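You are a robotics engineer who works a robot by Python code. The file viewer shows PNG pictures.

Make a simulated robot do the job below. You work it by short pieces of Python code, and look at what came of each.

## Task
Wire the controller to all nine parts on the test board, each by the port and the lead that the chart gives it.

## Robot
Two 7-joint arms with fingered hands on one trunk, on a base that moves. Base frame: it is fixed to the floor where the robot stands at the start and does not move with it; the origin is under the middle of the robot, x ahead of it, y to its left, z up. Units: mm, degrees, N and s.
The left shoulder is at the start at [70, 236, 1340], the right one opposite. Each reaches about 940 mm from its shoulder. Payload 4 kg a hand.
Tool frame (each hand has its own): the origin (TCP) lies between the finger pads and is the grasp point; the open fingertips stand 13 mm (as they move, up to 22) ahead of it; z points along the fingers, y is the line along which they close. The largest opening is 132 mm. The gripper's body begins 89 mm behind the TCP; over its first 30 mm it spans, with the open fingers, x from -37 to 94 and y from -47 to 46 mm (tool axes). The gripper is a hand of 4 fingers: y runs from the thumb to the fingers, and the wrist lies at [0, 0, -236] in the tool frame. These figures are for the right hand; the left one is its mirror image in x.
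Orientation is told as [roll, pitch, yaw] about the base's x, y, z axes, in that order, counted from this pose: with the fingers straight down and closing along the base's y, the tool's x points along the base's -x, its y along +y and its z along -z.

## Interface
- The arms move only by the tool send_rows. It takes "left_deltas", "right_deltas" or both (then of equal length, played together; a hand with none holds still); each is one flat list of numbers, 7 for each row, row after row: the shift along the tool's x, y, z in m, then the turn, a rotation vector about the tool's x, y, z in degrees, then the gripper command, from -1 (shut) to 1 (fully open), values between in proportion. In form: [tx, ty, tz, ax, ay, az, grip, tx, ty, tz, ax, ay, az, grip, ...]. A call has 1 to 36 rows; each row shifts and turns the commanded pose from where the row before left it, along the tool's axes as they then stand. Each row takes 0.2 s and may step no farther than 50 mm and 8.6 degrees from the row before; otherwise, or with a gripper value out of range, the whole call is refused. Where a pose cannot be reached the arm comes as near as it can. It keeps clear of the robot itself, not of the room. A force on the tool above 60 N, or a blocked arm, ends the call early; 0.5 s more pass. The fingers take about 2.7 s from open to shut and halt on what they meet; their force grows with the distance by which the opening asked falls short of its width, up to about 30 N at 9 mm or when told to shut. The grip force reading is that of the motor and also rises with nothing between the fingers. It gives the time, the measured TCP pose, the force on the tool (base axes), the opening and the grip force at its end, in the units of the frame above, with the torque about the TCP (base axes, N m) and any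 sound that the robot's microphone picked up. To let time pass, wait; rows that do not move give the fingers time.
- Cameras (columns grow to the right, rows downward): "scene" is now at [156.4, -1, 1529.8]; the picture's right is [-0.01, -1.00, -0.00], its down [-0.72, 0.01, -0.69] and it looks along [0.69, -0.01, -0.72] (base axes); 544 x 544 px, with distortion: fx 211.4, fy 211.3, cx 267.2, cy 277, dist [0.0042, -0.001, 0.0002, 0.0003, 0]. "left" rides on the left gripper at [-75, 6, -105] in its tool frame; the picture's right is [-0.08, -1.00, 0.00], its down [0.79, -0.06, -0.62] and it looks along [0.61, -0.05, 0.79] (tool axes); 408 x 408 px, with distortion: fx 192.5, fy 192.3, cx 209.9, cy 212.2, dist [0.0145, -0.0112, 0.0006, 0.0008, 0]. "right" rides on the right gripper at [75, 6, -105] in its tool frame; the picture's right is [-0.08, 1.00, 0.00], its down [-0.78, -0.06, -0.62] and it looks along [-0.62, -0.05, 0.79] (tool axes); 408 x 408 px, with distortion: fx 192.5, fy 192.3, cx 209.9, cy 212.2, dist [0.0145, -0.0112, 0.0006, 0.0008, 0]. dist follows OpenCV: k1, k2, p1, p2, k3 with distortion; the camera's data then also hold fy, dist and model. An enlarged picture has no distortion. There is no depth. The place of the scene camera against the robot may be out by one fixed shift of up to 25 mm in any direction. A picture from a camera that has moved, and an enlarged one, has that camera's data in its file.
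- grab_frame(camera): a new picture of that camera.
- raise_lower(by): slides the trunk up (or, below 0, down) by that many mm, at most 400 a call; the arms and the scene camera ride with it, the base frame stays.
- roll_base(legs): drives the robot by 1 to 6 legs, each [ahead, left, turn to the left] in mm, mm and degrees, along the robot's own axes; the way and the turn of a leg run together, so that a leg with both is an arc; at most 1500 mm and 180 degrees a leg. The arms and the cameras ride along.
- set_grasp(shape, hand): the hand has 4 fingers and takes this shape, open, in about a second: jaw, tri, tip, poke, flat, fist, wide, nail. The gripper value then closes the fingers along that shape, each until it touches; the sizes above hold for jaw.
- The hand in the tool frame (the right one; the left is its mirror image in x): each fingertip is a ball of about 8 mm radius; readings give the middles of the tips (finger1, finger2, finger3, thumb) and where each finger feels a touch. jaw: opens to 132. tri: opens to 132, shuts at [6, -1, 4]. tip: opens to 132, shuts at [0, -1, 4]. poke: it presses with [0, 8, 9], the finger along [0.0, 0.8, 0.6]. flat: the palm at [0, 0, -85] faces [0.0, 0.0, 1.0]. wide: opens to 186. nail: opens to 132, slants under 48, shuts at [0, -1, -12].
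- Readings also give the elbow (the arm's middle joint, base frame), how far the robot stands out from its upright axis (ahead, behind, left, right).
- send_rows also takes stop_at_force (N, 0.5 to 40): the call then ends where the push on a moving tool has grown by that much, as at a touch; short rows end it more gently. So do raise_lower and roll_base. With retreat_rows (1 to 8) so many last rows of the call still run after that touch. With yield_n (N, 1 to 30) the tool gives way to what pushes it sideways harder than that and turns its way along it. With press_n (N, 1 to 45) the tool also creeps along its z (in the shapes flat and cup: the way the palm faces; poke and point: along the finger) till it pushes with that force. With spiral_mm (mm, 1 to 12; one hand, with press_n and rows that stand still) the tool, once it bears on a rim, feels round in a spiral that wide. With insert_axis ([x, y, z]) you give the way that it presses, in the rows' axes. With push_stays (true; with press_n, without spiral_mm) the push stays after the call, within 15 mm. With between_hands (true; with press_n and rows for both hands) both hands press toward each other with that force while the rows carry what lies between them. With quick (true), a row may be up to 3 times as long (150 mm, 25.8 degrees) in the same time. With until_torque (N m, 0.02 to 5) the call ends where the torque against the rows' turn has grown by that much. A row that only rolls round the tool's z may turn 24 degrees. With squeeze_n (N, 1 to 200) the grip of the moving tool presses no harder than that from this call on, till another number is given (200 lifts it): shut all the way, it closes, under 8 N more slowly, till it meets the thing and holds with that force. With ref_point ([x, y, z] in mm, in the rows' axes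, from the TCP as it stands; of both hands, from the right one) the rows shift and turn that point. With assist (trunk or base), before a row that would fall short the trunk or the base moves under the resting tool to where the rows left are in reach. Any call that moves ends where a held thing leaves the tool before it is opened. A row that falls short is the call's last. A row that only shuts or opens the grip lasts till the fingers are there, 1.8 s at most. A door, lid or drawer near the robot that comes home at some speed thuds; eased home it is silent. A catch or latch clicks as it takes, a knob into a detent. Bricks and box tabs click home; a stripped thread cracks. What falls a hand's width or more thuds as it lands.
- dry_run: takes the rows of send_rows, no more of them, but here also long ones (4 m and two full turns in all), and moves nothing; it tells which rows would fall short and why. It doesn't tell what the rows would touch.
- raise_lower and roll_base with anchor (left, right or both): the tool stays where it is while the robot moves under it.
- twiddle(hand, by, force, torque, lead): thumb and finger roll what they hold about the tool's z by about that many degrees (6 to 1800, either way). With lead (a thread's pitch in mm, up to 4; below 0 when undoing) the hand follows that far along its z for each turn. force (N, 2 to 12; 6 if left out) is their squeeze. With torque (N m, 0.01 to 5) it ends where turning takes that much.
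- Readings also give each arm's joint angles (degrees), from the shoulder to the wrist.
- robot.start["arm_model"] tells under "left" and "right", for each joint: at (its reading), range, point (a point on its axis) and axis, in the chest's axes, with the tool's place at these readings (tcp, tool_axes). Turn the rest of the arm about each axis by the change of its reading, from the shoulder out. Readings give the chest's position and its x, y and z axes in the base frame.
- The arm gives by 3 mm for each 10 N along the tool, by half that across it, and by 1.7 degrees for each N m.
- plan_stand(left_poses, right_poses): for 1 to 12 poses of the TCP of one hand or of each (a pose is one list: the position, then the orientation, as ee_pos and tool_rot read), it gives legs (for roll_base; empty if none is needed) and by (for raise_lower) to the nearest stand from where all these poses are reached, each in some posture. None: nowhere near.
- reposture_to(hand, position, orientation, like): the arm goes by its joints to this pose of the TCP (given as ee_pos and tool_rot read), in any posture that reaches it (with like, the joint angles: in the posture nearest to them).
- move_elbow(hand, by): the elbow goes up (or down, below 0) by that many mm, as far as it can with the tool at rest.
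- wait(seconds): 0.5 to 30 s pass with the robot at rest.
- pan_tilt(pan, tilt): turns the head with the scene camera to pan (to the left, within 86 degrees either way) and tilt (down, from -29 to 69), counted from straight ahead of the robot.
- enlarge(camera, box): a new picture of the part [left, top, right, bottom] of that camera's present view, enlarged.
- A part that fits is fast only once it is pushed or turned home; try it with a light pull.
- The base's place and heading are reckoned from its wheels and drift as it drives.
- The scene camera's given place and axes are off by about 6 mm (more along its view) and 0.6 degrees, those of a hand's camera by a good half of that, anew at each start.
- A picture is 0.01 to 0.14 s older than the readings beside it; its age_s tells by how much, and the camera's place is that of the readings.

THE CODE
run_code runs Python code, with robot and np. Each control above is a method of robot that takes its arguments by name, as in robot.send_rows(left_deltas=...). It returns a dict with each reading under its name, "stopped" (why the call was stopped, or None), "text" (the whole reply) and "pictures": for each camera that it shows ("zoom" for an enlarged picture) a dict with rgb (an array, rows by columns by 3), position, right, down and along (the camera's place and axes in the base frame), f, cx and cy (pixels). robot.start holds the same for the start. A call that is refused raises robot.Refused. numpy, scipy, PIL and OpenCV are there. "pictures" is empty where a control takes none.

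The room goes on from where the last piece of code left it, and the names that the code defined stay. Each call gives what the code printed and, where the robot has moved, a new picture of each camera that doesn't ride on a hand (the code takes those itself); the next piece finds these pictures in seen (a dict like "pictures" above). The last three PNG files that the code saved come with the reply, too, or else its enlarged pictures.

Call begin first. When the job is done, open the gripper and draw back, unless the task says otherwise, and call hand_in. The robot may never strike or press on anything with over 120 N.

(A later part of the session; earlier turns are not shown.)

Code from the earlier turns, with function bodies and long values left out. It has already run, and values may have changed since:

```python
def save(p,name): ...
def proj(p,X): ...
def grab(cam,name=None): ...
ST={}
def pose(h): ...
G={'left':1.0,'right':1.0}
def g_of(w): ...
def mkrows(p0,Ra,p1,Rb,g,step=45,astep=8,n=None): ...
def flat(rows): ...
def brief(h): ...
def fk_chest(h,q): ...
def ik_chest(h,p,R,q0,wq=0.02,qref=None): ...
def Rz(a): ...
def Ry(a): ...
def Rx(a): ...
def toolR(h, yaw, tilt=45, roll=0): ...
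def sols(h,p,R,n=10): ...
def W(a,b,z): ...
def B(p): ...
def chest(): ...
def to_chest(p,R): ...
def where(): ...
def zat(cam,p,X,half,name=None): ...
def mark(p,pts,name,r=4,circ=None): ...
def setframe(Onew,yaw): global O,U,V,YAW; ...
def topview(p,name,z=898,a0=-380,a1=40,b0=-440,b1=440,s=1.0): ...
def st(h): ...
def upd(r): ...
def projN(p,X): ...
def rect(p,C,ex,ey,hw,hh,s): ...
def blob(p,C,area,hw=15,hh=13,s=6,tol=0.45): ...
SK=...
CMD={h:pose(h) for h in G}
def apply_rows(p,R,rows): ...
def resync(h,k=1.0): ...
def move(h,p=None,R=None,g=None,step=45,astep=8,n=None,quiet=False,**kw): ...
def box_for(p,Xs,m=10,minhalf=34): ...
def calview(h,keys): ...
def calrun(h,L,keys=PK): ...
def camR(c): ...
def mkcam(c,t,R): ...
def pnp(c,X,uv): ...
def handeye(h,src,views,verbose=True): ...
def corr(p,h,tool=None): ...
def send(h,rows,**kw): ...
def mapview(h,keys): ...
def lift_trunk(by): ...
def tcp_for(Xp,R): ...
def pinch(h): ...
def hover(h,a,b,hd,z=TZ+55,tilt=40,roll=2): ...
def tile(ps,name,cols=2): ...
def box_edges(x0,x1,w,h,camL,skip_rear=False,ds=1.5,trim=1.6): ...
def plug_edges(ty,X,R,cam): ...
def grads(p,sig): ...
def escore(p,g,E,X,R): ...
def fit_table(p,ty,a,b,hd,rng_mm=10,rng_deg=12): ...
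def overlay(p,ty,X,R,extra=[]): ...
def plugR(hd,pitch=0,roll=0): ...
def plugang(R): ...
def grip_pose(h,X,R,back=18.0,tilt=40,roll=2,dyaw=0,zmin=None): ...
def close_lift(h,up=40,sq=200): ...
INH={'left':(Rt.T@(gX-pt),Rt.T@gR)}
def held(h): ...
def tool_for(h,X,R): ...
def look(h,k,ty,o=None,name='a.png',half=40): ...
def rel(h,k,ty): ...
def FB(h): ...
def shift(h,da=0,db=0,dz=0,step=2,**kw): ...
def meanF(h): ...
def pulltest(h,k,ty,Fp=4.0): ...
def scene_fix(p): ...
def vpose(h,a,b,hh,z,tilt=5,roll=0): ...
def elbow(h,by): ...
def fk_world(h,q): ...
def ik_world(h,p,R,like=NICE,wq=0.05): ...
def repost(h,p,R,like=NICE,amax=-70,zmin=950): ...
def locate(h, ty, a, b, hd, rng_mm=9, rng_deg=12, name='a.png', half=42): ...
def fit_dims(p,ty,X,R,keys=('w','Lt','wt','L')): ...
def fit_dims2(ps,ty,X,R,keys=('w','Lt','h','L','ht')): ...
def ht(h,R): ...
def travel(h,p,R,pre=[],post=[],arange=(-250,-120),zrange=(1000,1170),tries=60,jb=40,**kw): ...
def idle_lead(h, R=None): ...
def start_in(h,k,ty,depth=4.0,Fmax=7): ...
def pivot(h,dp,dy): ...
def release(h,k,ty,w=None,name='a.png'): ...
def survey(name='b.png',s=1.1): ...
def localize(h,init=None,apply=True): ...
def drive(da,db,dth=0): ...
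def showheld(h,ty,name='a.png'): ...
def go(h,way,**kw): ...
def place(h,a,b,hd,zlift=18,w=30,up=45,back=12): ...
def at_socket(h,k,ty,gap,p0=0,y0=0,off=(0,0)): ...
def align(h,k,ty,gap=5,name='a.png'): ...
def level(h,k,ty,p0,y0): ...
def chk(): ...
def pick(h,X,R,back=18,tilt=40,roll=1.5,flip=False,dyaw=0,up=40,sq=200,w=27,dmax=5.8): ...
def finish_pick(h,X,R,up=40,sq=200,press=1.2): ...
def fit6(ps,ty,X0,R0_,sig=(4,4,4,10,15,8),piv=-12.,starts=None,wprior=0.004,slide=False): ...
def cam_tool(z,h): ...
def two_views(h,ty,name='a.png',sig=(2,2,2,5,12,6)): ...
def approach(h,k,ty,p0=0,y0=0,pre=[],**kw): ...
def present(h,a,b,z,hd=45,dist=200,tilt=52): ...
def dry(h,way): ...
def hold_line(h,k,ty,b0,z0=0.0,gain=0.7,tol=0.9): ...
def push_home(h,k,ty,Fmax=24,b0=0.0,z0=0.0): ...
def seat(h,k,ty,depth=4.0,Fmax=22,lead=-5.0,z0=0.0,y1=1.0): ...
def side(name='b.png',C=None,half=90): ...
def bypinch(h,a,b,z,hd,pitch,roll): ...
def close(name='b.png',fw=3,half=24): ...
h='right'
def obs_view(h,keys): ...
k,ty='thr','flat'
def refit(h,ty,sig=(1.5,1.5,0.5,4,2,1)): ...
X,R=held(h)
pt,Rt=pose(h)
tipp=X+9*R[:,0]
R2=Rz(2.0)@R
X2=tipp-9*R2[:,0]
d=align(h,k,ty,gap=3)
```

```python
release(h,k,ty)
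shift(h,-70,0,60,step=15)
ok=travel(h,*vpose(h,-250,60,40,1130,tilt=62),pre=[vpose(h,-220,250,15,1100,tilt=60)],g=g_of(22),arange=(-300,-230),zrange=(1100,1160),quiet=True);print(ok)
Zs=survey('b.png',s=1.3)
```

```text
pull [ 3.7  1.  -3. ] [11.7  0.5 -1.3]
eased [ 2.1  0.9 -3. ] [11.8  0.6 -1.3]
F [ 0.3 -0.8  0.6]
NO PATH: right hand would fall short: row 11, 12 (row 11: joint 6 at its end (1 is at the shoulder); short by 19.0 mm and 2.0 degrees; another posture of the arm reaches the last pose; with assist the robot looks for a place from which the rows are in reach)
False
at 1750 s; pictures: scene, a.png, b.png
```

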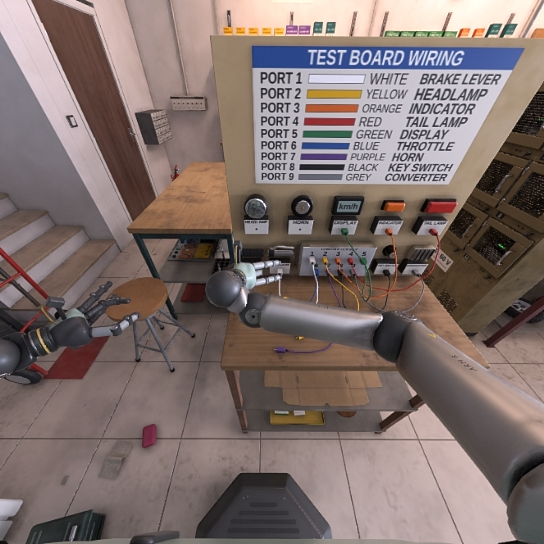

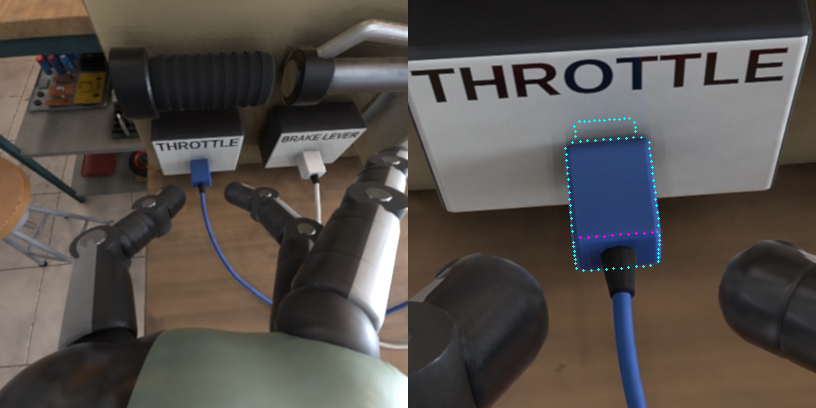

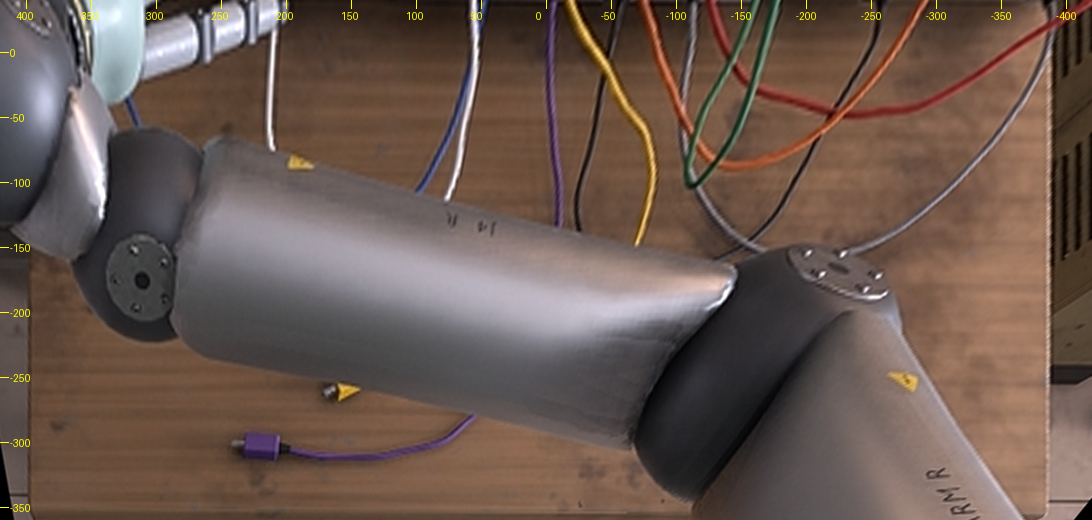

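```python
lift_trunk(45);print(chest()[0],B(pose(h)[0]),ST['right_joint angles'])
p,R=hover(h,-304,212,88,z=938,tilt=42)
ok=travel(h,p+[0,0,80],R,pre=[hover(h,-170,290,35,z=1070,tilt=48)],post=[(p,R)],g=g_of(22),arange=(-300,-180),zrange=(1020,1110),quiet=True);print(ok,FB(h),ST['right_joint angles'])
if ok: X,Rp,z=locate(h,'round',-304,218,88,rng_mm=12,rng_deg=15)
```

```text
[ 172.8  224.7 1346.6] [-122.   328.1 1099.4] [60.0, 9.3, -82.2, 95.8, 25.5, -92.6, 143.9]
right B [-163.9  294.8 1078.7] err [8.1 7.3 5.9] 6.9 deg F [-0.7  0.6  0.4] w 22.0 q [ 16.  -7. -22. 113. -11. -80.  94.] stop 
False [-0.7  0.6  0.4] [15.5, -7.4, -21.5, 113.1, -10.9, -79.8, 93.9]
at 1753 s; pictures: scene
```

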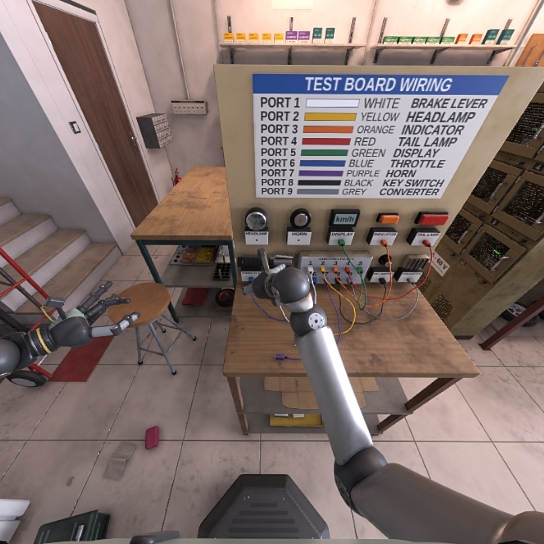

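```python
resync(h)
v=hover(h,-270,240,65,z=1060,tilt=45)
ok=repost(h,*v,like=[40,35,-45,110,-60,-20,140],amax=-60,zmin=990);print(ok)
if ok:
    ok=go(h,[(p+[0,0,60],R),(p,R)],g=g_of(22),quiet=True);print(ok,FB(h),ST['right_joint angles'])
    if ok: X,Rp,z=locate(h,'round',-304,218,88,rng_mm=12,rng_deg=15)
```

```text
q [ 45.  42. -43. 120. -69. -19. 166.] e 0.0 amax -95 zmin 1054 b 184..344
right [-271.1  237.1 1062.6] [ 45.  42. -43. 120. -70. -20. 167.] None
True
True [0.1 0.4 0. ] [37.8, 43.1, -48.2, 104.6, -66.9, -5.4, 130.1]
located front [-302.1  231.8   84.8] score 0.64
at 1758 s; pictures: scene, a.png
```

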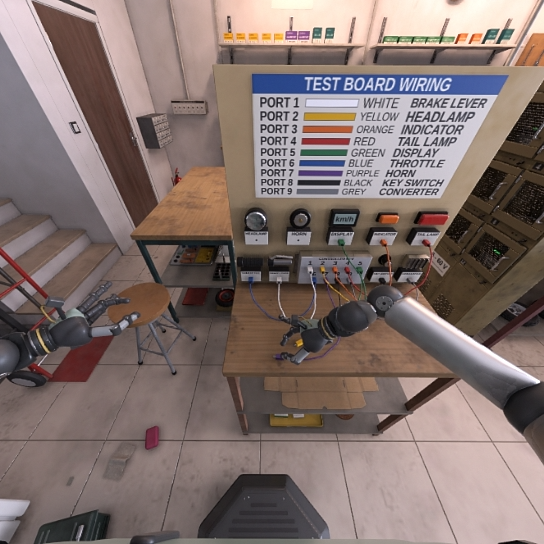

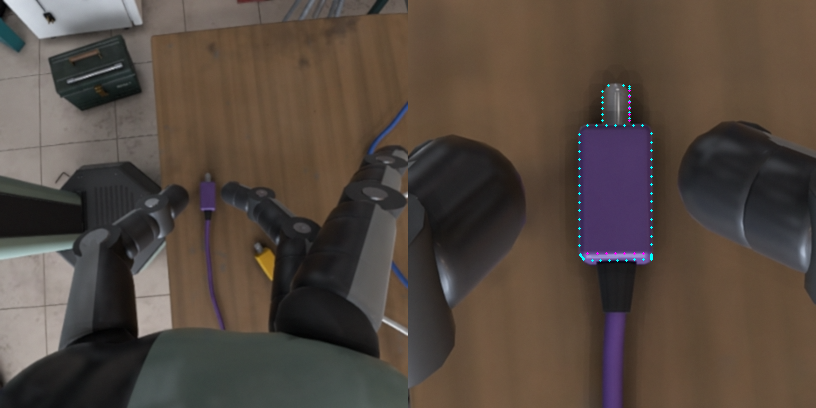

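```python
ok=pick(h,X,Rp,back=18.5,tilt=44,roll=2,up=35,w=22);print(ok)
if ok:
    showheld(h,'round',name='c.png')
    ph,po=present(h,-165,215,1110,hd=42,tilt=52)
    ok=travel(h,*ph,pre=[hover(h,-265,215,72,z=1010,tilt=46)],step=20,astep=6,arange=(-240,-150),zrange=(1030,1120),quiet=True);print(ok,FB(h),ST['right_joint angles'])
    print(B(po[0]))
    ok2=ok and travel('left',*po,g=g_of(50),arange=(-320,-240),zrange=(1020,1120),quiet=True);print(ok2)
    if ok and ok2: za,zb,p2=two_views(h,'round');save(p2,'b.png')
```

```text
right B [-302.4  211.2  895.7] err [1.  0.  5.3] 0.1 deg F [-0.8 -0.4  0.1] w 21.4 q [ 32.  42. -49. 100. -60.  -6. 124.] stop stopped in row 7 (right hand): the force on the tool changed by as much as was asked; the 
pinch at [-303.   214.1  892.6] rel plug [-17.6  -0.7   4.8] [None, None, None, [-5.8, -22.0, 14.5]]
pressed [-0.1 -1.1  3.2] [-17.6  -0.    4.6]
[[23.9, 79.4, 2.2], [0.1, 12.2, 5.1], [-22.7, 78.5, 3.1], [-0.1, -13.8, 2.4]] w 10.2 gf 13.1 [None, [0.0, 5.4, 5.2], None, [-0.3, -8.3, 2.6]] F [0.7, -0.4, -0.9]
True
True [-0.2  0.7  0.1] [40.9, 31.8, -28.7, 113.1, -71.4, -35.9, 172.9]
[-226.2  296.3 1038.8]
True
fit [-154.2  228.4 1109.5] [43.9 -8.4  6.2] 0.45 pinch in plug [-16.6  -0.1   2.6] idle lead 5.6 gf 13.3
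at 1771 s; pictures: scene, c.png, a.png, b.png
```

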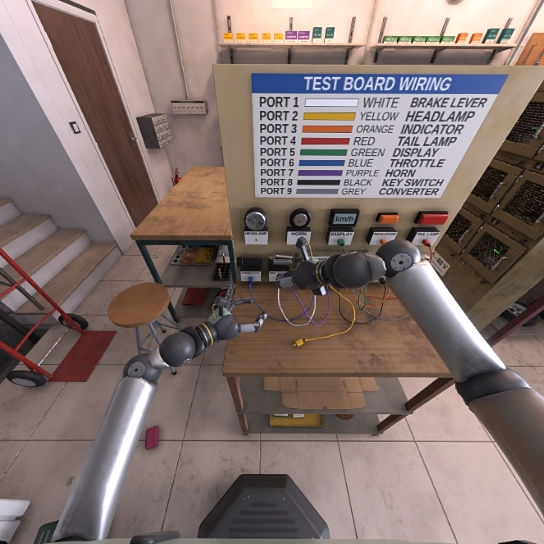

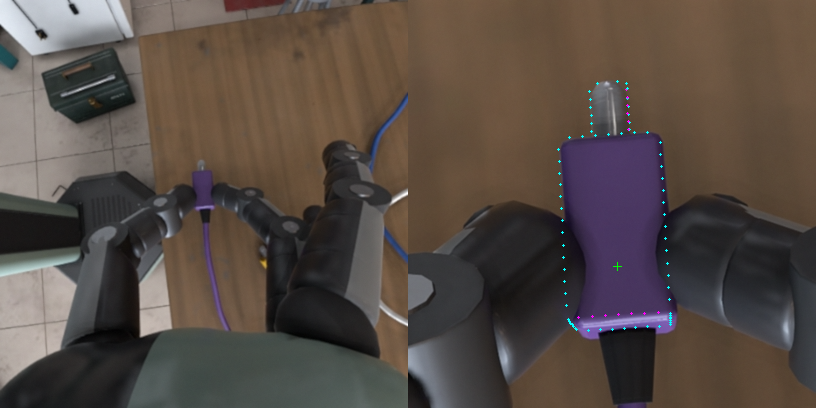

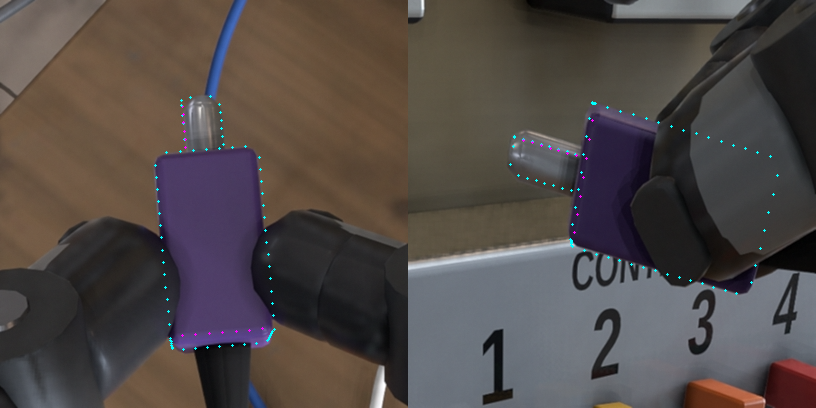

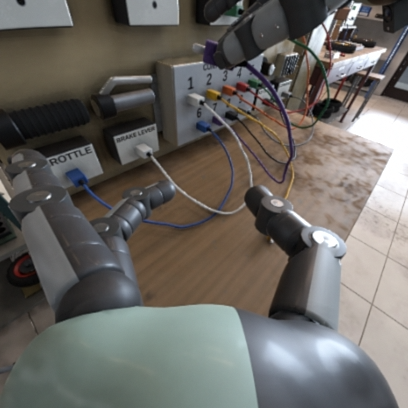

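```python
shift('left',-50,200,30,step=25)
r=upd(robot.raise_lower(by=60,anchor='right'));print(r['stopped'])
for hh in G: resync(hh)
print(chest()[0],ST['right_joint angles'])
k,ty='horn','round'
ok=travel(h,*at_socket(h,k,ty,45,0,0,off=(5,10)),pre=[hover(h,-135,185,20,z=1125,tilt=56)],post=[at_socket(h,k,ty,16,0,0,off=(0,1)),at_socket(h,k,ty,7,0,0)],step=12,astep=5,arange=(-150,-80),zrange=(1110,1160),jb=20,quiet=True);print(ok,FB(h),ST['right_joint angles'])
if ok:
    d=align(h,k,ty,gap=5);print(d)
    shift(h,*(d*np.array([.8,.8,0])+[0,0,-0.5*rel(h,k,ty)[2]]));d=align(h,k,ty,gap=3);print(d,FB(h))
    close('b.png',5)
```

```text
None
[ 172.5  223.6 1408.1] [32.5, 32.1, -29.6, 110.6, -60.2, -36.8, 160.3]
True [1.3 0.4 0.7] [44.1, 11.4, -29.2, 85.7, -34.7, -81.2, 150.5]
ang [ 0.2 -0.1  0.1] tip [-7.3 -0.8  1. ] socket [-0.1 -4.4  6.5  6.5 32.3]
[2.3 0.9 1.2]
ang [ 0.2 -0.1  0. ] tip [-6.8  0.5 -1.7] socket [ 0.2 -1.7  6.7  6.7 32.9]
[ 3.8 -0.6  2.5] [-0.1 -0.6 -0.1]
at 1782 s; pictures: scene, a.png, b.png
```

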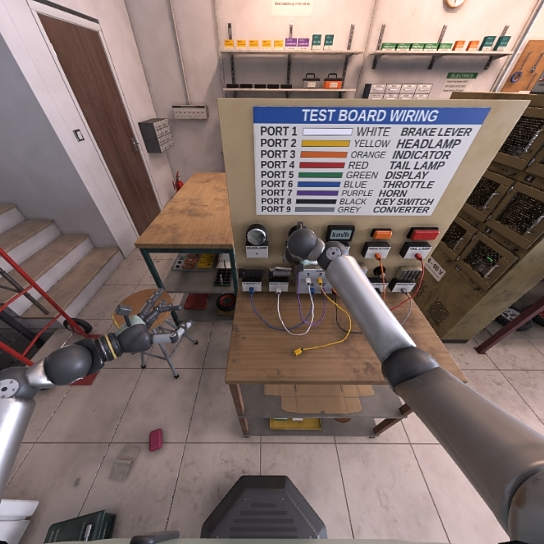

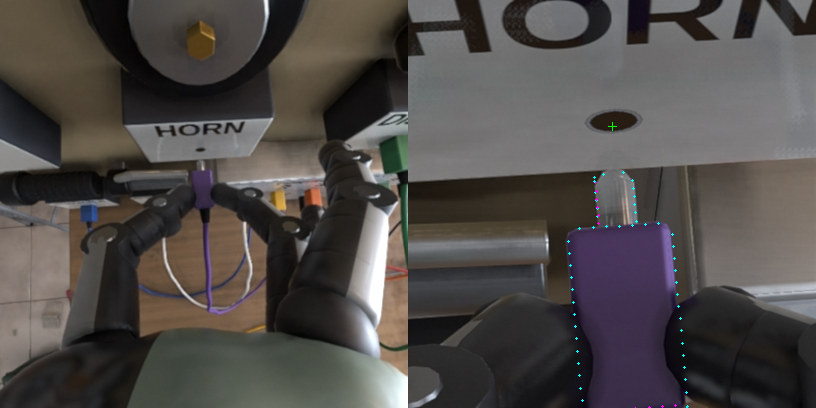

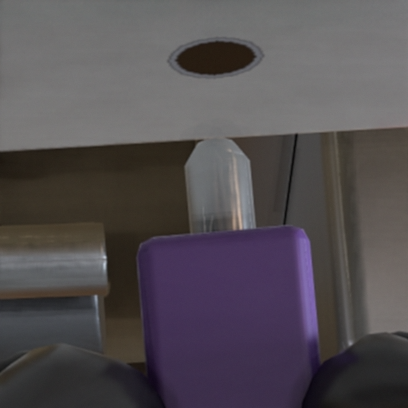

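```python
shift(h,2.5,-0.2,0.8,step=1);print(rel(h,k,ty))
sn=seat(h,k,ty,lead=None,Fmax=22)
```

```text
[-1.8  0.5 -0.3]
   [-0.9  1.5  1. ] [0.  0.4 0.2]
   [1.7 1.5 0.2] [-0.5  0.3  0.7]
   [3.1 1.  0.6] [-1.5  0.   0.9]
   [2.6 1.7 1.5] [-3.1  0.1 -0.8]
   [5.4 0.3 0.8] [-2.6 -0.8 -1.4]
socket seen None | plug tip rel [5.4 0.3 0.8] [ 0.  -0.1  0. ]
   [5.2 1.7 2.8] [-4.6  0.2 -0.3] 
   [5.4 0.4 0.3] [-6.4  0.5  1.2] 
   [ 6.3 -1.   1.2] [-8.   1.4  0.1] 
   [7.9 0.7 0.2] [-9.9 -0.2  1.2] 
   [8.3 0.5 0.2] [-12.3   0.2   1. ] 
SOUND: heard: snap
   [10.8  0.8 -0.2] [-9.8 -0.6  1.5] 
   [11.8  1.1 -0.3] [-8.6  0.5  1.1] 
   [12.   1.  -0.3] [-11.8  -0.9   0.2] 
   [12.1  1.1 -0.2] [-13.4   0.5   0.1] 
   [12.5  0.6 -0.3] [-16.9  -1.    0.9] 
snap True
socket seen None | plug tip rel [12.5  0.6 -0.3] [ 0.1  0.  -0.1]
at 1792 s; pictures: scene, b.png, a.png
```

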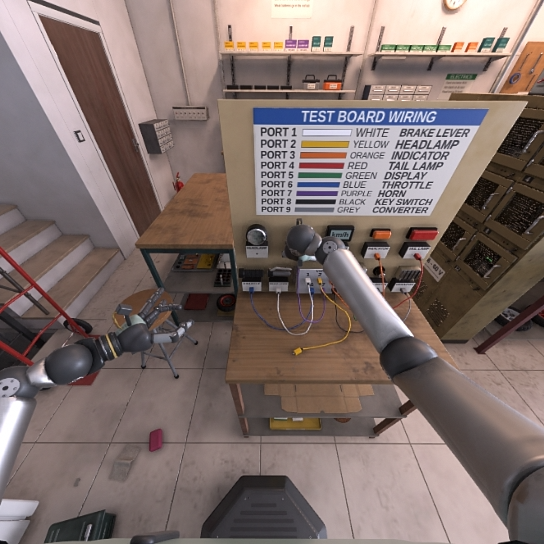

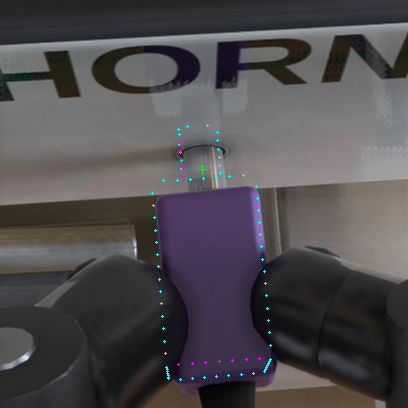

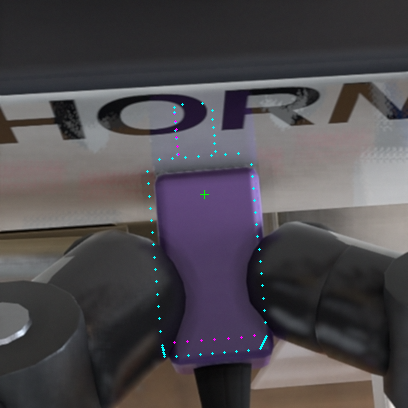

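```python
release(h,k,ty)
shift(h,-60,0,10,step=15)
ok=repost(h,*hover(h,-270,130,55,z=1150,tilt=52),like=[40,40,-40,115,-65,-25,160],amax=-50,zmin=1100);print(ok)
Zs=survey('b.png',s=1.3)
```

```text
pull [ 4.5 -0.1  2. ] [10.2  0.5 -1.7]
eased [0.6 0.1 1.4] [10.2  0.3 -1.2]
F [ 0.1 -0.1 -0.3]
q [ 21.  52. -14. 127. -67. -13. 162.] e 0.0 amax -85 zmin 1145 b 16..215
right [-270.3  126.1 1152.7] [ 21.  52. -14. 128. -67. -13. 162.] None
True
at 1808 s; pictures: scene, a.png, b.png
```

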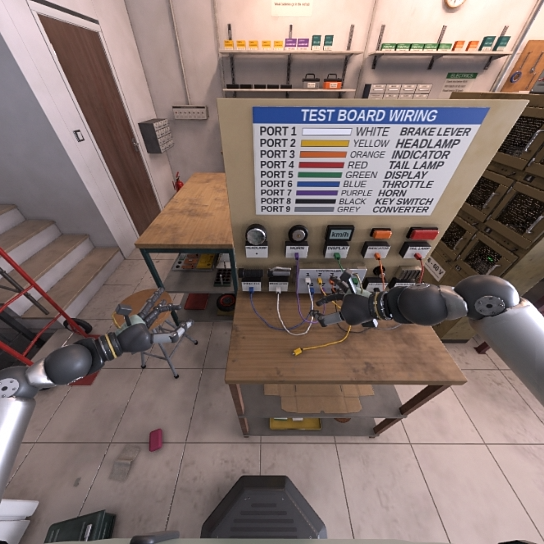

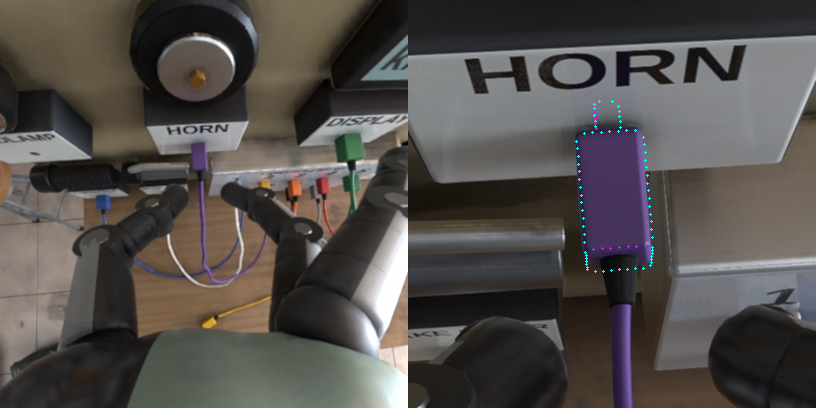

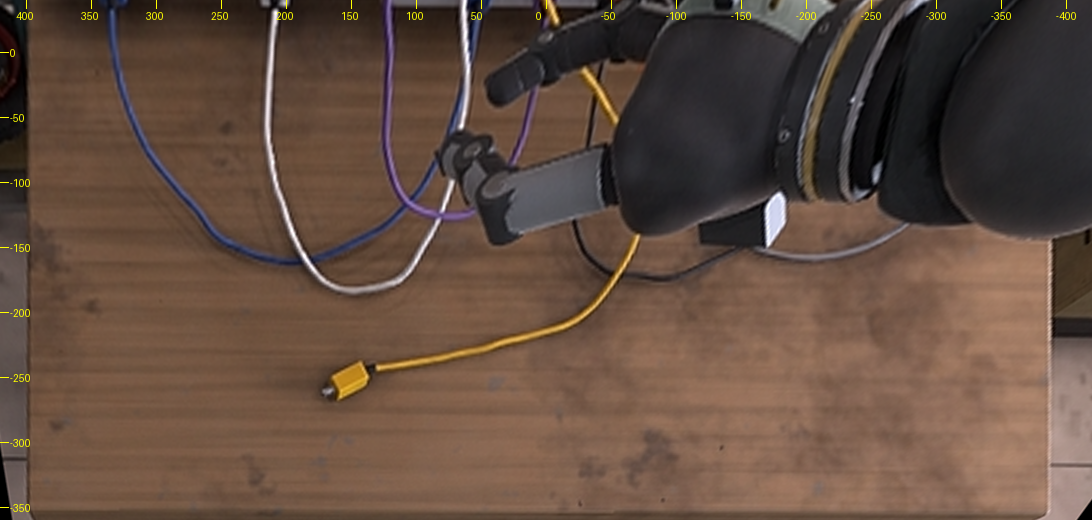

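```python
lift_trunk(-65);print(chest()[0],B(pose(h)[0]),B(pose('left')[0]))
p,R=hover(h,-252,148,118,z=945,tilt=15)
v=hover(h,-300,150,105,z=1030,tilt=22)
t=dry(h,[v,(p,R),(p-[0,0,52],R)]);print(t[:250])
if t.startswith('every'):
    ok=go(h,[v,(p,R)],g=g_of(22),step=25,quiet=True);print(ok,FB(h),ST['right_joint angles'])
    if ok: X,Rp,z=locate(h,'round',-252,150,118,rng_mm=12,rng_deg=15)
```

```text
[ 170.6  222.  1343.4] [-271.1  126.2 1088.5] [-278.   492.3 1065. ]
every row is in reach
right fingertips at the last pose, as now bent (base frame): [[785.0, 171.0, 917.0], [721.0, 116.0, 892.0], [807.0, 132.0, 905.0], [687.0, 97.0, 892.0]]
True [0.2 0.8 1. ] [84.1, 34.1, -96.4, 89.2, -71.9, 7.8, 116.8]
located front [-257.6  162.2  117.3] score 0.68
at 1813 s; pictures: scene, a.png
```

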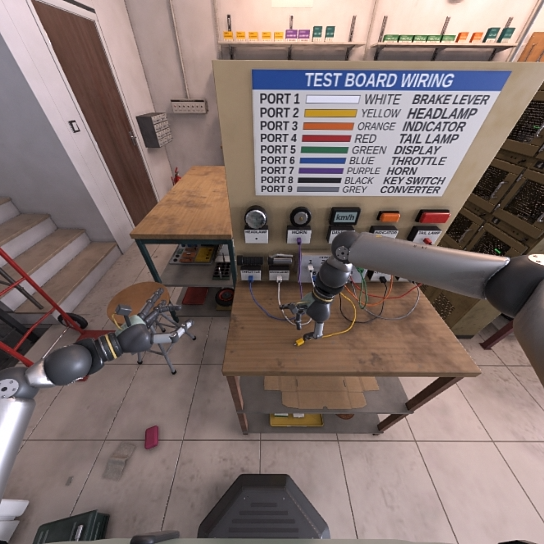

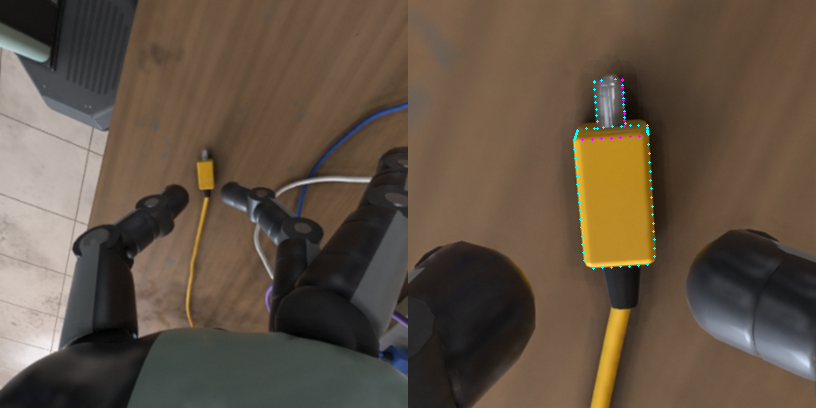

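```python
ok=pick(h,X,Rp,back=13,tilt=15,roll=2,up=22,w=22,sq=15);print(ok)
if ok:
    showheld(h,'round',name='c.png')
    ok=go(h,[tool_for(h,W(-295,190,912),plugR(105)),tool_for(h,W(-275,250,912),plugR(70))],step=12,astep=5,quiet=True);print(ok,FB(h))
    if ok:
        ok=place(h,-280,245,68,w=26,up=48);print(ok)
        X,Rp,z=locate(h,'round',-280,245,72,rng_mm=14,rng_deg=30)
        Zs=survey('b.png',s=1.3)
```

```text
right B [-250.4  152.5  895.2] err [0.  2.2 3.8] 0.4 deg F [ 0.2 -0.6  1.2] w 22.5 q [ 79.  32. -98.  85. -67.   5. 114.] stop stopped in row 7 (right hand): the force on the tool changed by as much as was asked; the 
pinch at [-251.7  153.2  891.1] rel plug [-10.8  -1.1   3.3] [None, None, None, [-5.3, -22.5, 14.8]]
pressed [-0.2  0.3  4.2] [-10.8  -0.8   3.3]
[[23.2, 78.2, 3.3], [-0.3, 12.4, 4.9], [-23.5, 77.6, 2.9], [1.0, -14.0, 3.2]] w 11.6 gf 6.4 [None, [0.0, 7.0, 3.6], None, [0.3, -6.2, 3.5]] F [0.3, 0.2, 0.3]
True
True [-0.2 -1.1 -0.1]
release at [-275.   255.6  889.9]
right B [-278.   243.4  918.2] err [  0.2  -0.9 -26.6] 0.5 deg F [ 0.5 -0.7 -0.6] w 26.4 q [ 58.  25. -68.  98. -84. -29. 173.] stop 
True
located front [-272.8  257.6   69.2] score 0.68
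at 1831 s; pictures: scene, c.png, a.png, b.png
```

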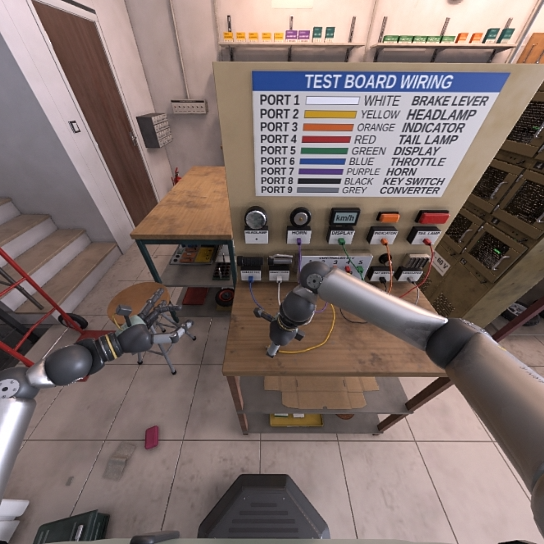

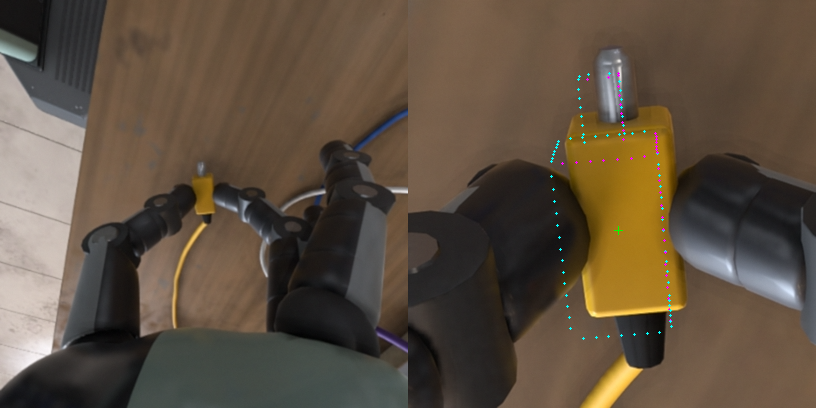

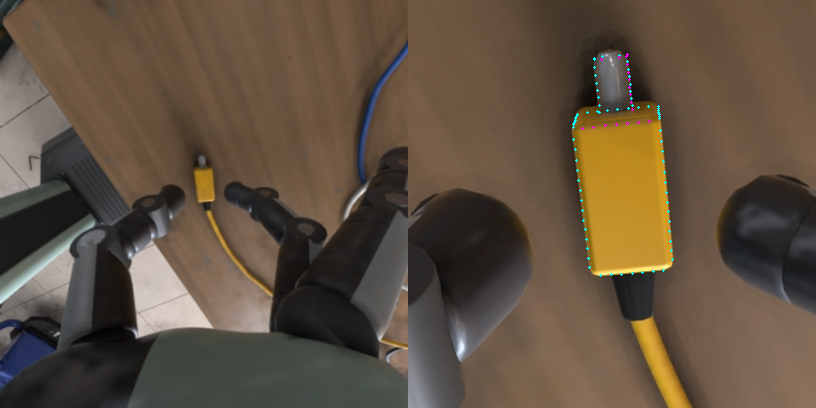

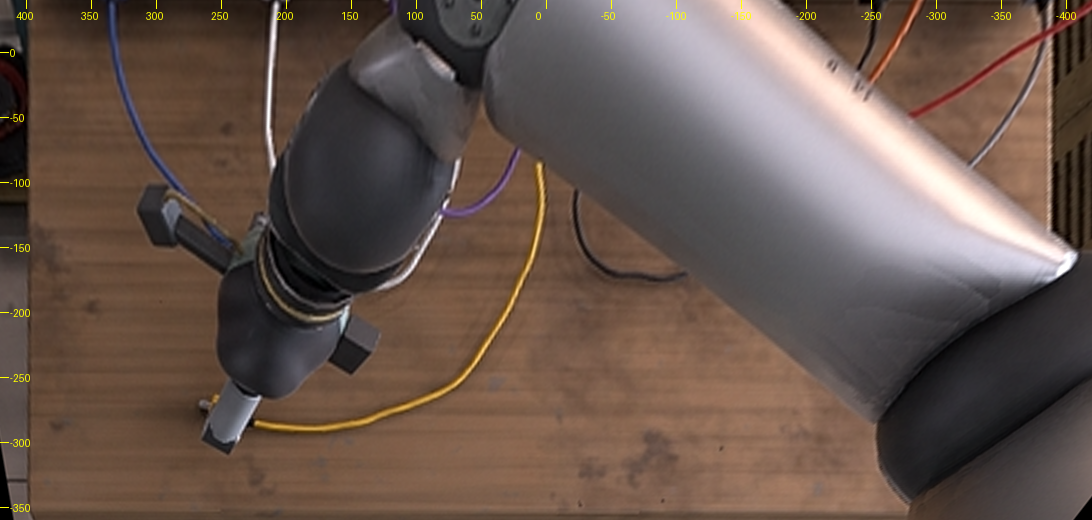

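```python
resync(h)
p,R=hover(h,-279,241,69,z=936,tilt=42)
ok=go(h,[hover(h,-279,241,69,z=922,tilt=30),(p,R)],g=g_of(22),step=10,astep=4,quiet=True);print(ok,FB(h),ST['right_joint angles'])
if ok:
    X,Rp,z=locate(h,'round',-277,246,69)
    ok=pick(h,X,Rp,back=18.5,tilt=44,roll=2,up=35,w=22);print(ok)
    if ok: showheld(h,'round',name='c.png')
```

```text
True [ 0.1 -0.7  0.7] [41.6, 44.1, -58.8, 111.0, -51.9, -19.1, 149.0]
located front [-273.1  256.6   69.4] score 0.70
right B [-279.4  234.5  895.5] err [ 0.9 -0.8  5.1] 0.4 deg F [0.2 0.2 0.3] w 20.6 q [ 36.  44. -60. 106. -44. -16. 140.] stop stopped in row 7 (right hand): the force on the tool changed by as much as was asked; the 
pinch at [-279.2  237.6  892.5] rel plug [-19.9  -1.    4.7] [None, None, None, [-5.8, -23.1, 14.8]]
pressed [-0.3  0.3  1.8] [-19.7  -0.8   4.6]
[[22.6, 77.6, 3.6], [0.0, 11.9, 4.9], [-23.4, 78.9, 4.1], [-0.6, -14.0, 2.5]] w 8.6 gf 13.4 [None, [-0.3, 6.9, 4.7], None, [0.2, -7.4, 3.7]] F [1.2, 0.5, 1.2]
True
at 1841 s; pictures: scene, a.png, c.png
```

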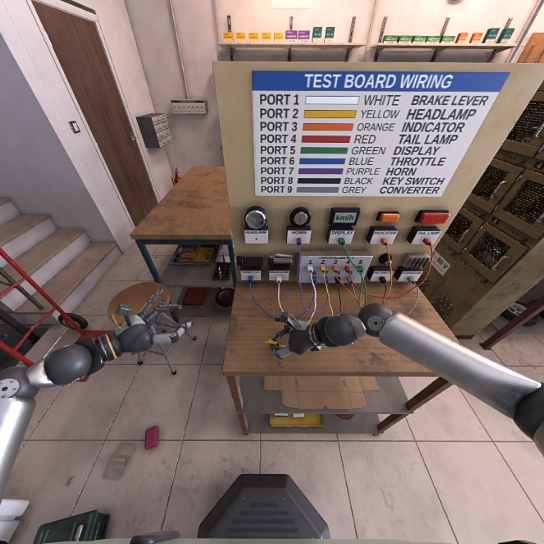

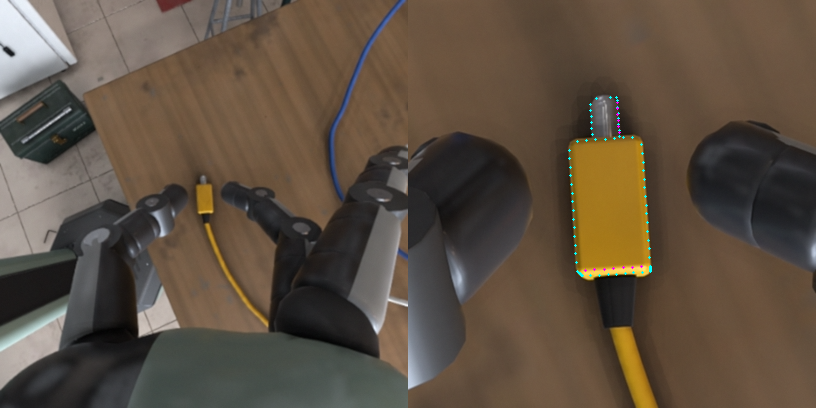

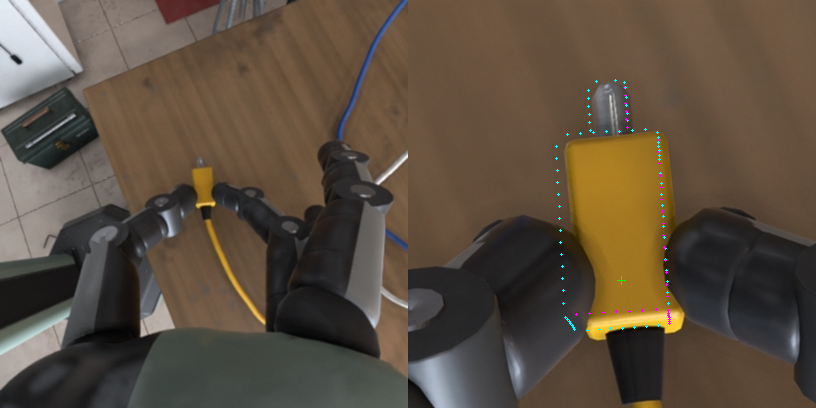

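```python
lift_trunk(65);print(chest()[0],B(pose(h)[0]),FB(h))
ph,po=present(h,-165,295,1110,hd=42,tilt=52)
ok=travel(h,*ph,pre=[hover(h,-235,275,58,z=1050,tilt=48)],step=15,astep=6,arange=(-240,-150),zrange=(1030,1120),quiet=True);print(ok,FB(h),ST['right_joint angles'])
ok2=ok and travel('left',*po,g=g_of(50),arange=(-320,-240),zrange=(1020,1120),quiet=True);print(ok2)
if ok and ok2: za,zb,p2=two_views(h,'round');save(p2,'b.png')
```

```text
[ 173.2  222.5 1405.9] [-280.5  237.1  994.8] [-0.9 -0.1 -0.5]
True [-0.1  0.3  0.2] [44.1, 29.4, -48.2, 108.2, -51.8, -41.2, 167.4]
True
fit [-153.4  307.7 1109.7] [44.5 -7.9  5.4] 0.45 pinch in plug [-19.1   0.3   3.5] idle lead 1.8 gf 13.4
at 1848 s; pictures: scene, a.png, b.png
```

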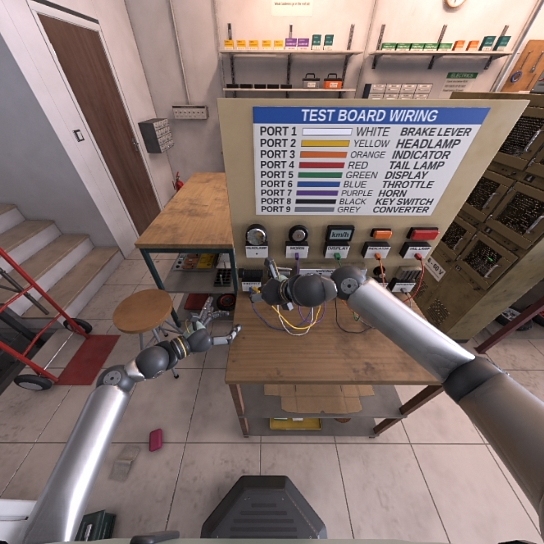

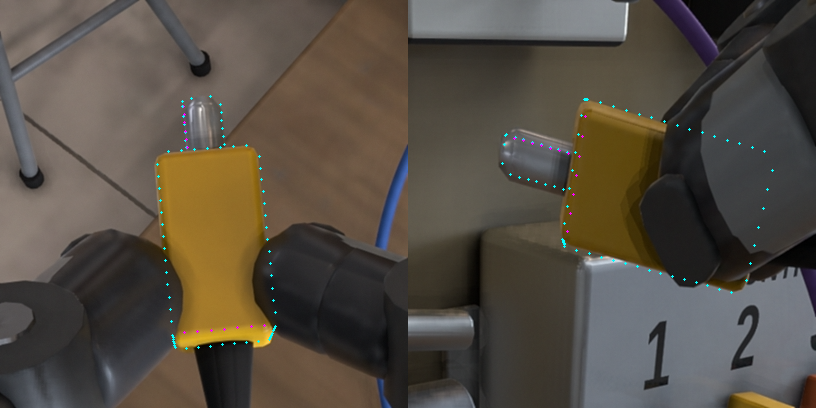

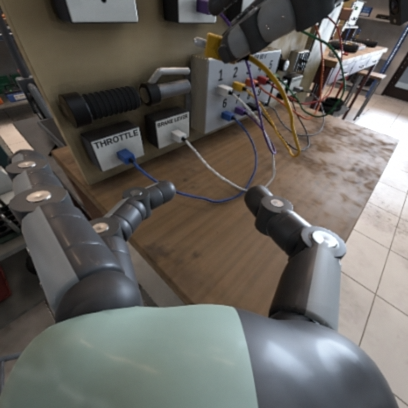

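```python
ok=travel('left',*vpose('left',-110,500,-70,1130,tilt=85),pre=[(CMD['left'][0]+W(-40,130,50)-W(0,0,0),CMD['left'][1])],arange=(-220,-120),zrange=(1080,1160),quiet=True);print(ok,B(pose('left')[0]))
pl=corr(grab('left'),'left');zl=corr(zat('left',pl,W(0,300,1190),90),'left')
from PIL import Image,ImageDraw
im=Image.fromarray(zl['rgb']);dr=ImageDraw.Draw(im)
for a,c in((12,'lime'),(0,'cyan'),(-12,'yellow'),(-24,'red')):
    dr.line([tuple(proj(zl,W(a,300,1110))),tuple(proj(zl,W(a,300,1280)))],fill=c)
for zz in(1126,1200,1254): dr.line([tuple(proj(zl,W(20,300,zz))),tuple(proj(zl,W(-30,300,zz)))],fill='white')
im.save('b.png');save(pl,'a.png')
```

```text
True [-112.2  504.8 1131. ]
at 1851 s; pictures: scene, b.png, a.png
```

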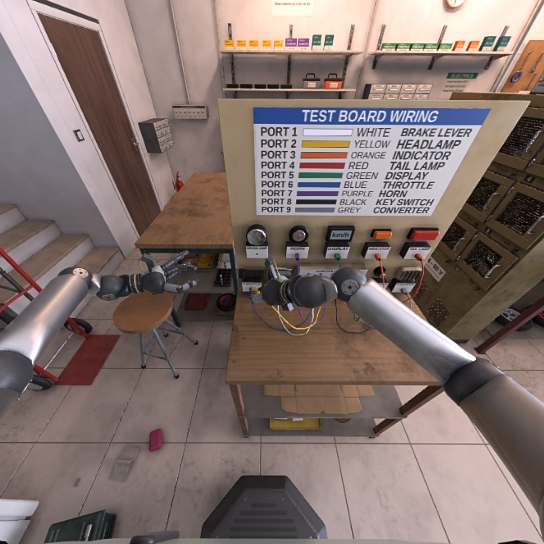

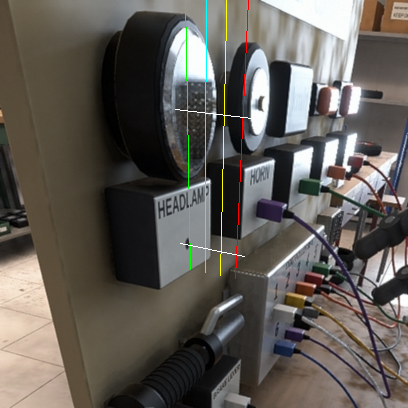

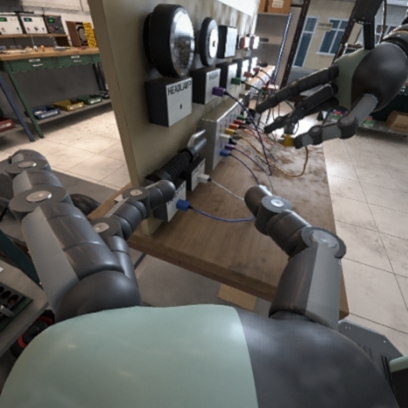

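```python
k,ty='head','round'
ok=travel(h,*at_socket(h,k,ty,45,0,0,off=(0,8)),pre=[hover(h,-125,300,20,z=1125,tilt=56)],post=[at_socket(h,k,ty,16,0,0,off=(0,1)),at_socket(h,k,ty,7,0,0)],step=12,astep=5,arange=(-150,-80),zrange=(1110,1160),jb=20,quiet=True);print(ok,FB(h),ST['right_joint angles'])
if ok:
    d=align(h,k,ty,gap=5);print(d)
    shift(h,*(d*np.array([.8,.8,0])+[0,0,-0.5*rel(h,k,ty)[2]]));d=align(h,k,ty,gap=3);print(d,FB(h))
    pl=corr(grab('left'),'left');tile([close(None,5),corr(zat('left',pl,W(-20,300,1190),100),'left'),corr(zat('left',pl,W(0,300,1126),25),'left')],'b.png',cols=3)
```

```text
True [-1.   0.9  0.2] [52.8, -1.1, -47.0, 73.0, -14.5, -83.6, 148.3]
ang [-0.  0. -0.] tip [-6.5 -0.1 -0.4] socket [-0.1 -5.3  6.5  6.5 31.6]
[1.5 0.2 3. ]
ang [-0.1 -0.  -0. ] tip [-5.2 -0.4  0. ] socket [ 0.1 -4.   6.5  6.5 32. ]
[2.2 0.2 2. ] [-0.1  0.5 -0.6]
at 1857 s; pictures: scene, a.png, b.png
```

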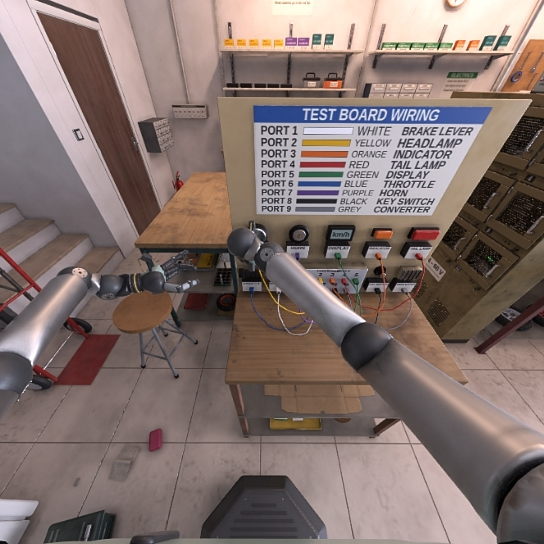

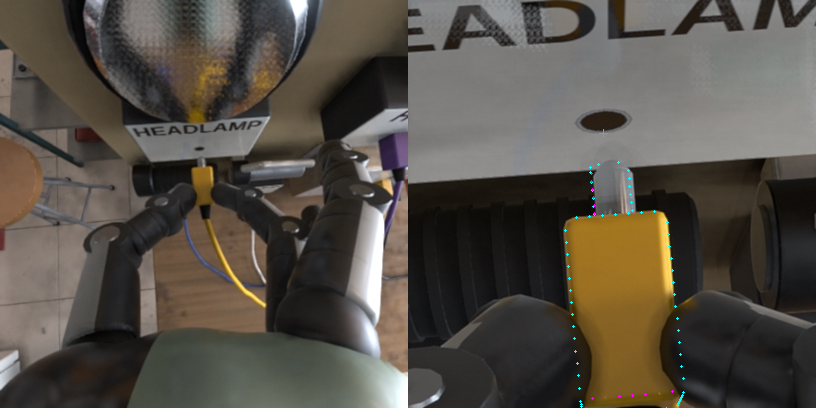

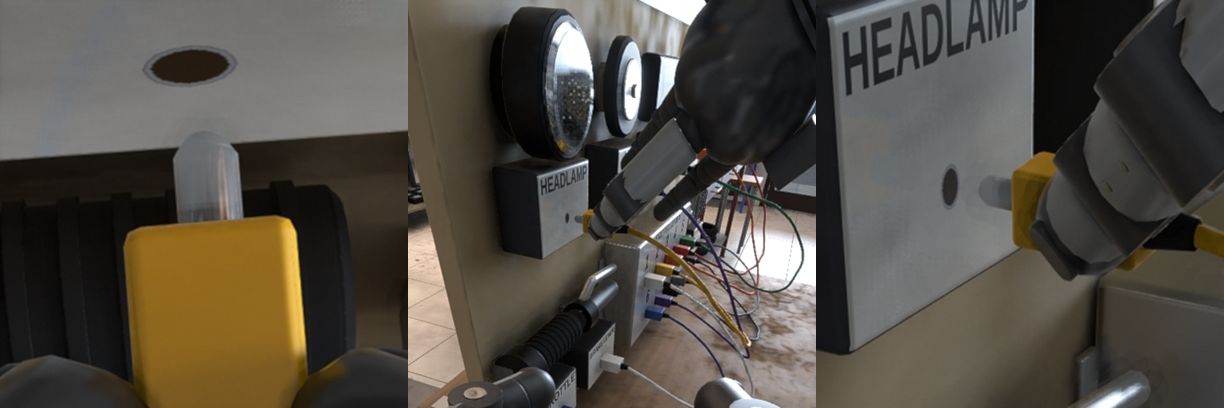

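```python
shift(h,2.0,0.7,0.0,step=1);print(rel(h,k,ty))
sn=seat(h,k,ty,lead=None,Fmax=22)
```

```text
[-2.8 -0.3 -0.4]
   [-0.5  0.6  1.6] [-0.  -0.5 -0.4]
   [0.5 0.6 0.6] [-0.2 -1.   0.8]
   [2.4 1.4 0.8] [ 0.8  0.3 -0.6]
   [4.4 0.7 1.8] [-0.5  0.8 -1.1]
socket seen None | plug tip rel [4.4 0.7 1.8] [ 0. -0.  0.]
   [ 2.6 -0.   1.1] [-2.8  1.9 -0.3] 
   [ 4.2 -0.2 -0.7] [-3.2  0.7  0.4] 
   [6.3 0.1 0.3] [-4.3  0.9  0.6] 
   [ 6.2  0.3 -1.5] [-6.7 -0.2  0.4] 
   [ 6.9 -0.7  1. ] [-6.8 -0.2  0.7] 
   [ 7.   1.6 -0. ] [-8.5 -1.9  0.1] 
   [8.8 1.6 0.4] [-10.6  -1.3   0.5] 
   [10.4  0.4 -0.5] [-10.   -1.4   2.1] 
SOUND: heard: snap
   [11.3  0.8  0.4] [-8.2 -1.7  0.4] 
   [11.5  0.9  0.3] [-8.5 -1.6  0.2] 
   [12.8  0.5  0.2] [-12.1  -1.5  -0.6] 
   [12.9  0.8  0.2] [-14.   -2.1  -1.1] 
snap True
socket seen None | plug tip rel [12.9  0.8  0.2] [-0.2  0.2 -0.2]
at 1869 s; pictures: scene, b.png, a.png
```

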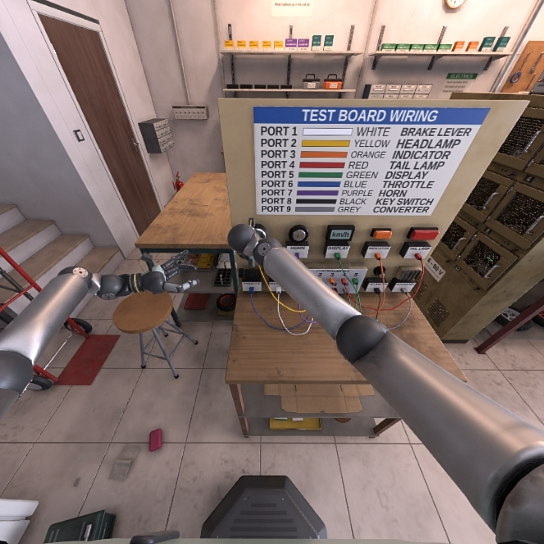

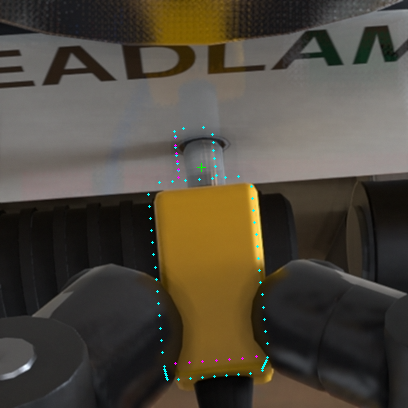

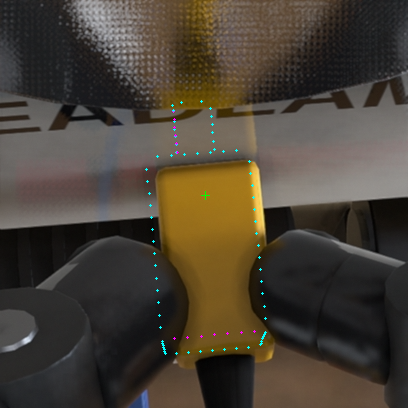

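```python
release(h,k,ty,name='c.png')
shift(h,-60,0,20,step=15)
ok=repost(h,*hover(h,-290,100,45,z=1200,tilt=58),like=[25,50,-20,125,-65,-20,160],amax=-50,zmin=1130);print(ok)
TY={'p1':'flat','p2':'round','p3':'round','p4':'round','p5':'sq','p6':'flat','p7':'round','p8':'flat','p9':'sq','brake':'flat','thr':'flat','key':'flat','conv':'sq','head':'round','horn':'round','disp':'sq','ind':'round','tail':'round'}
def inspect_plugs(c,ks,name,half=26,cols=3):
    p=corr(grab(c),c);ims=[]
    for kk in ks:
        a,b,z=SK[kk];uv=proj(p,W(a-10,b,z))
        if not(20<uv[0]<388 and 20<uv[1]<388): print(kk,'out of view',uv);continue
        zz=corr(zat(c,p,W(a-10,b,z),half),c);ims.append(zz)
    tile(ims,name,cols=cols)
inspect_plugs('left',['head','horn','thr','brake','p1','p6'],'b.png')
```

```text
pull [ 3.4 -1.  -1.1] [11.   1.8  0.6]
eased [ 2.2 -1.3 -1.3] [11.1  1.6  0.7]
F [0.2 0.4 0.9]
q [  9.  49.   8. 139. -72. -16. 171.] e 0.0 amax -75 zmin 1191 b 11..365
right [-292.4   97.7 1201. ] [  7.  59.   3. 140. -61. -15. 173.] None
True
at 1886 s; pictures: scene, c.png, b.png
```

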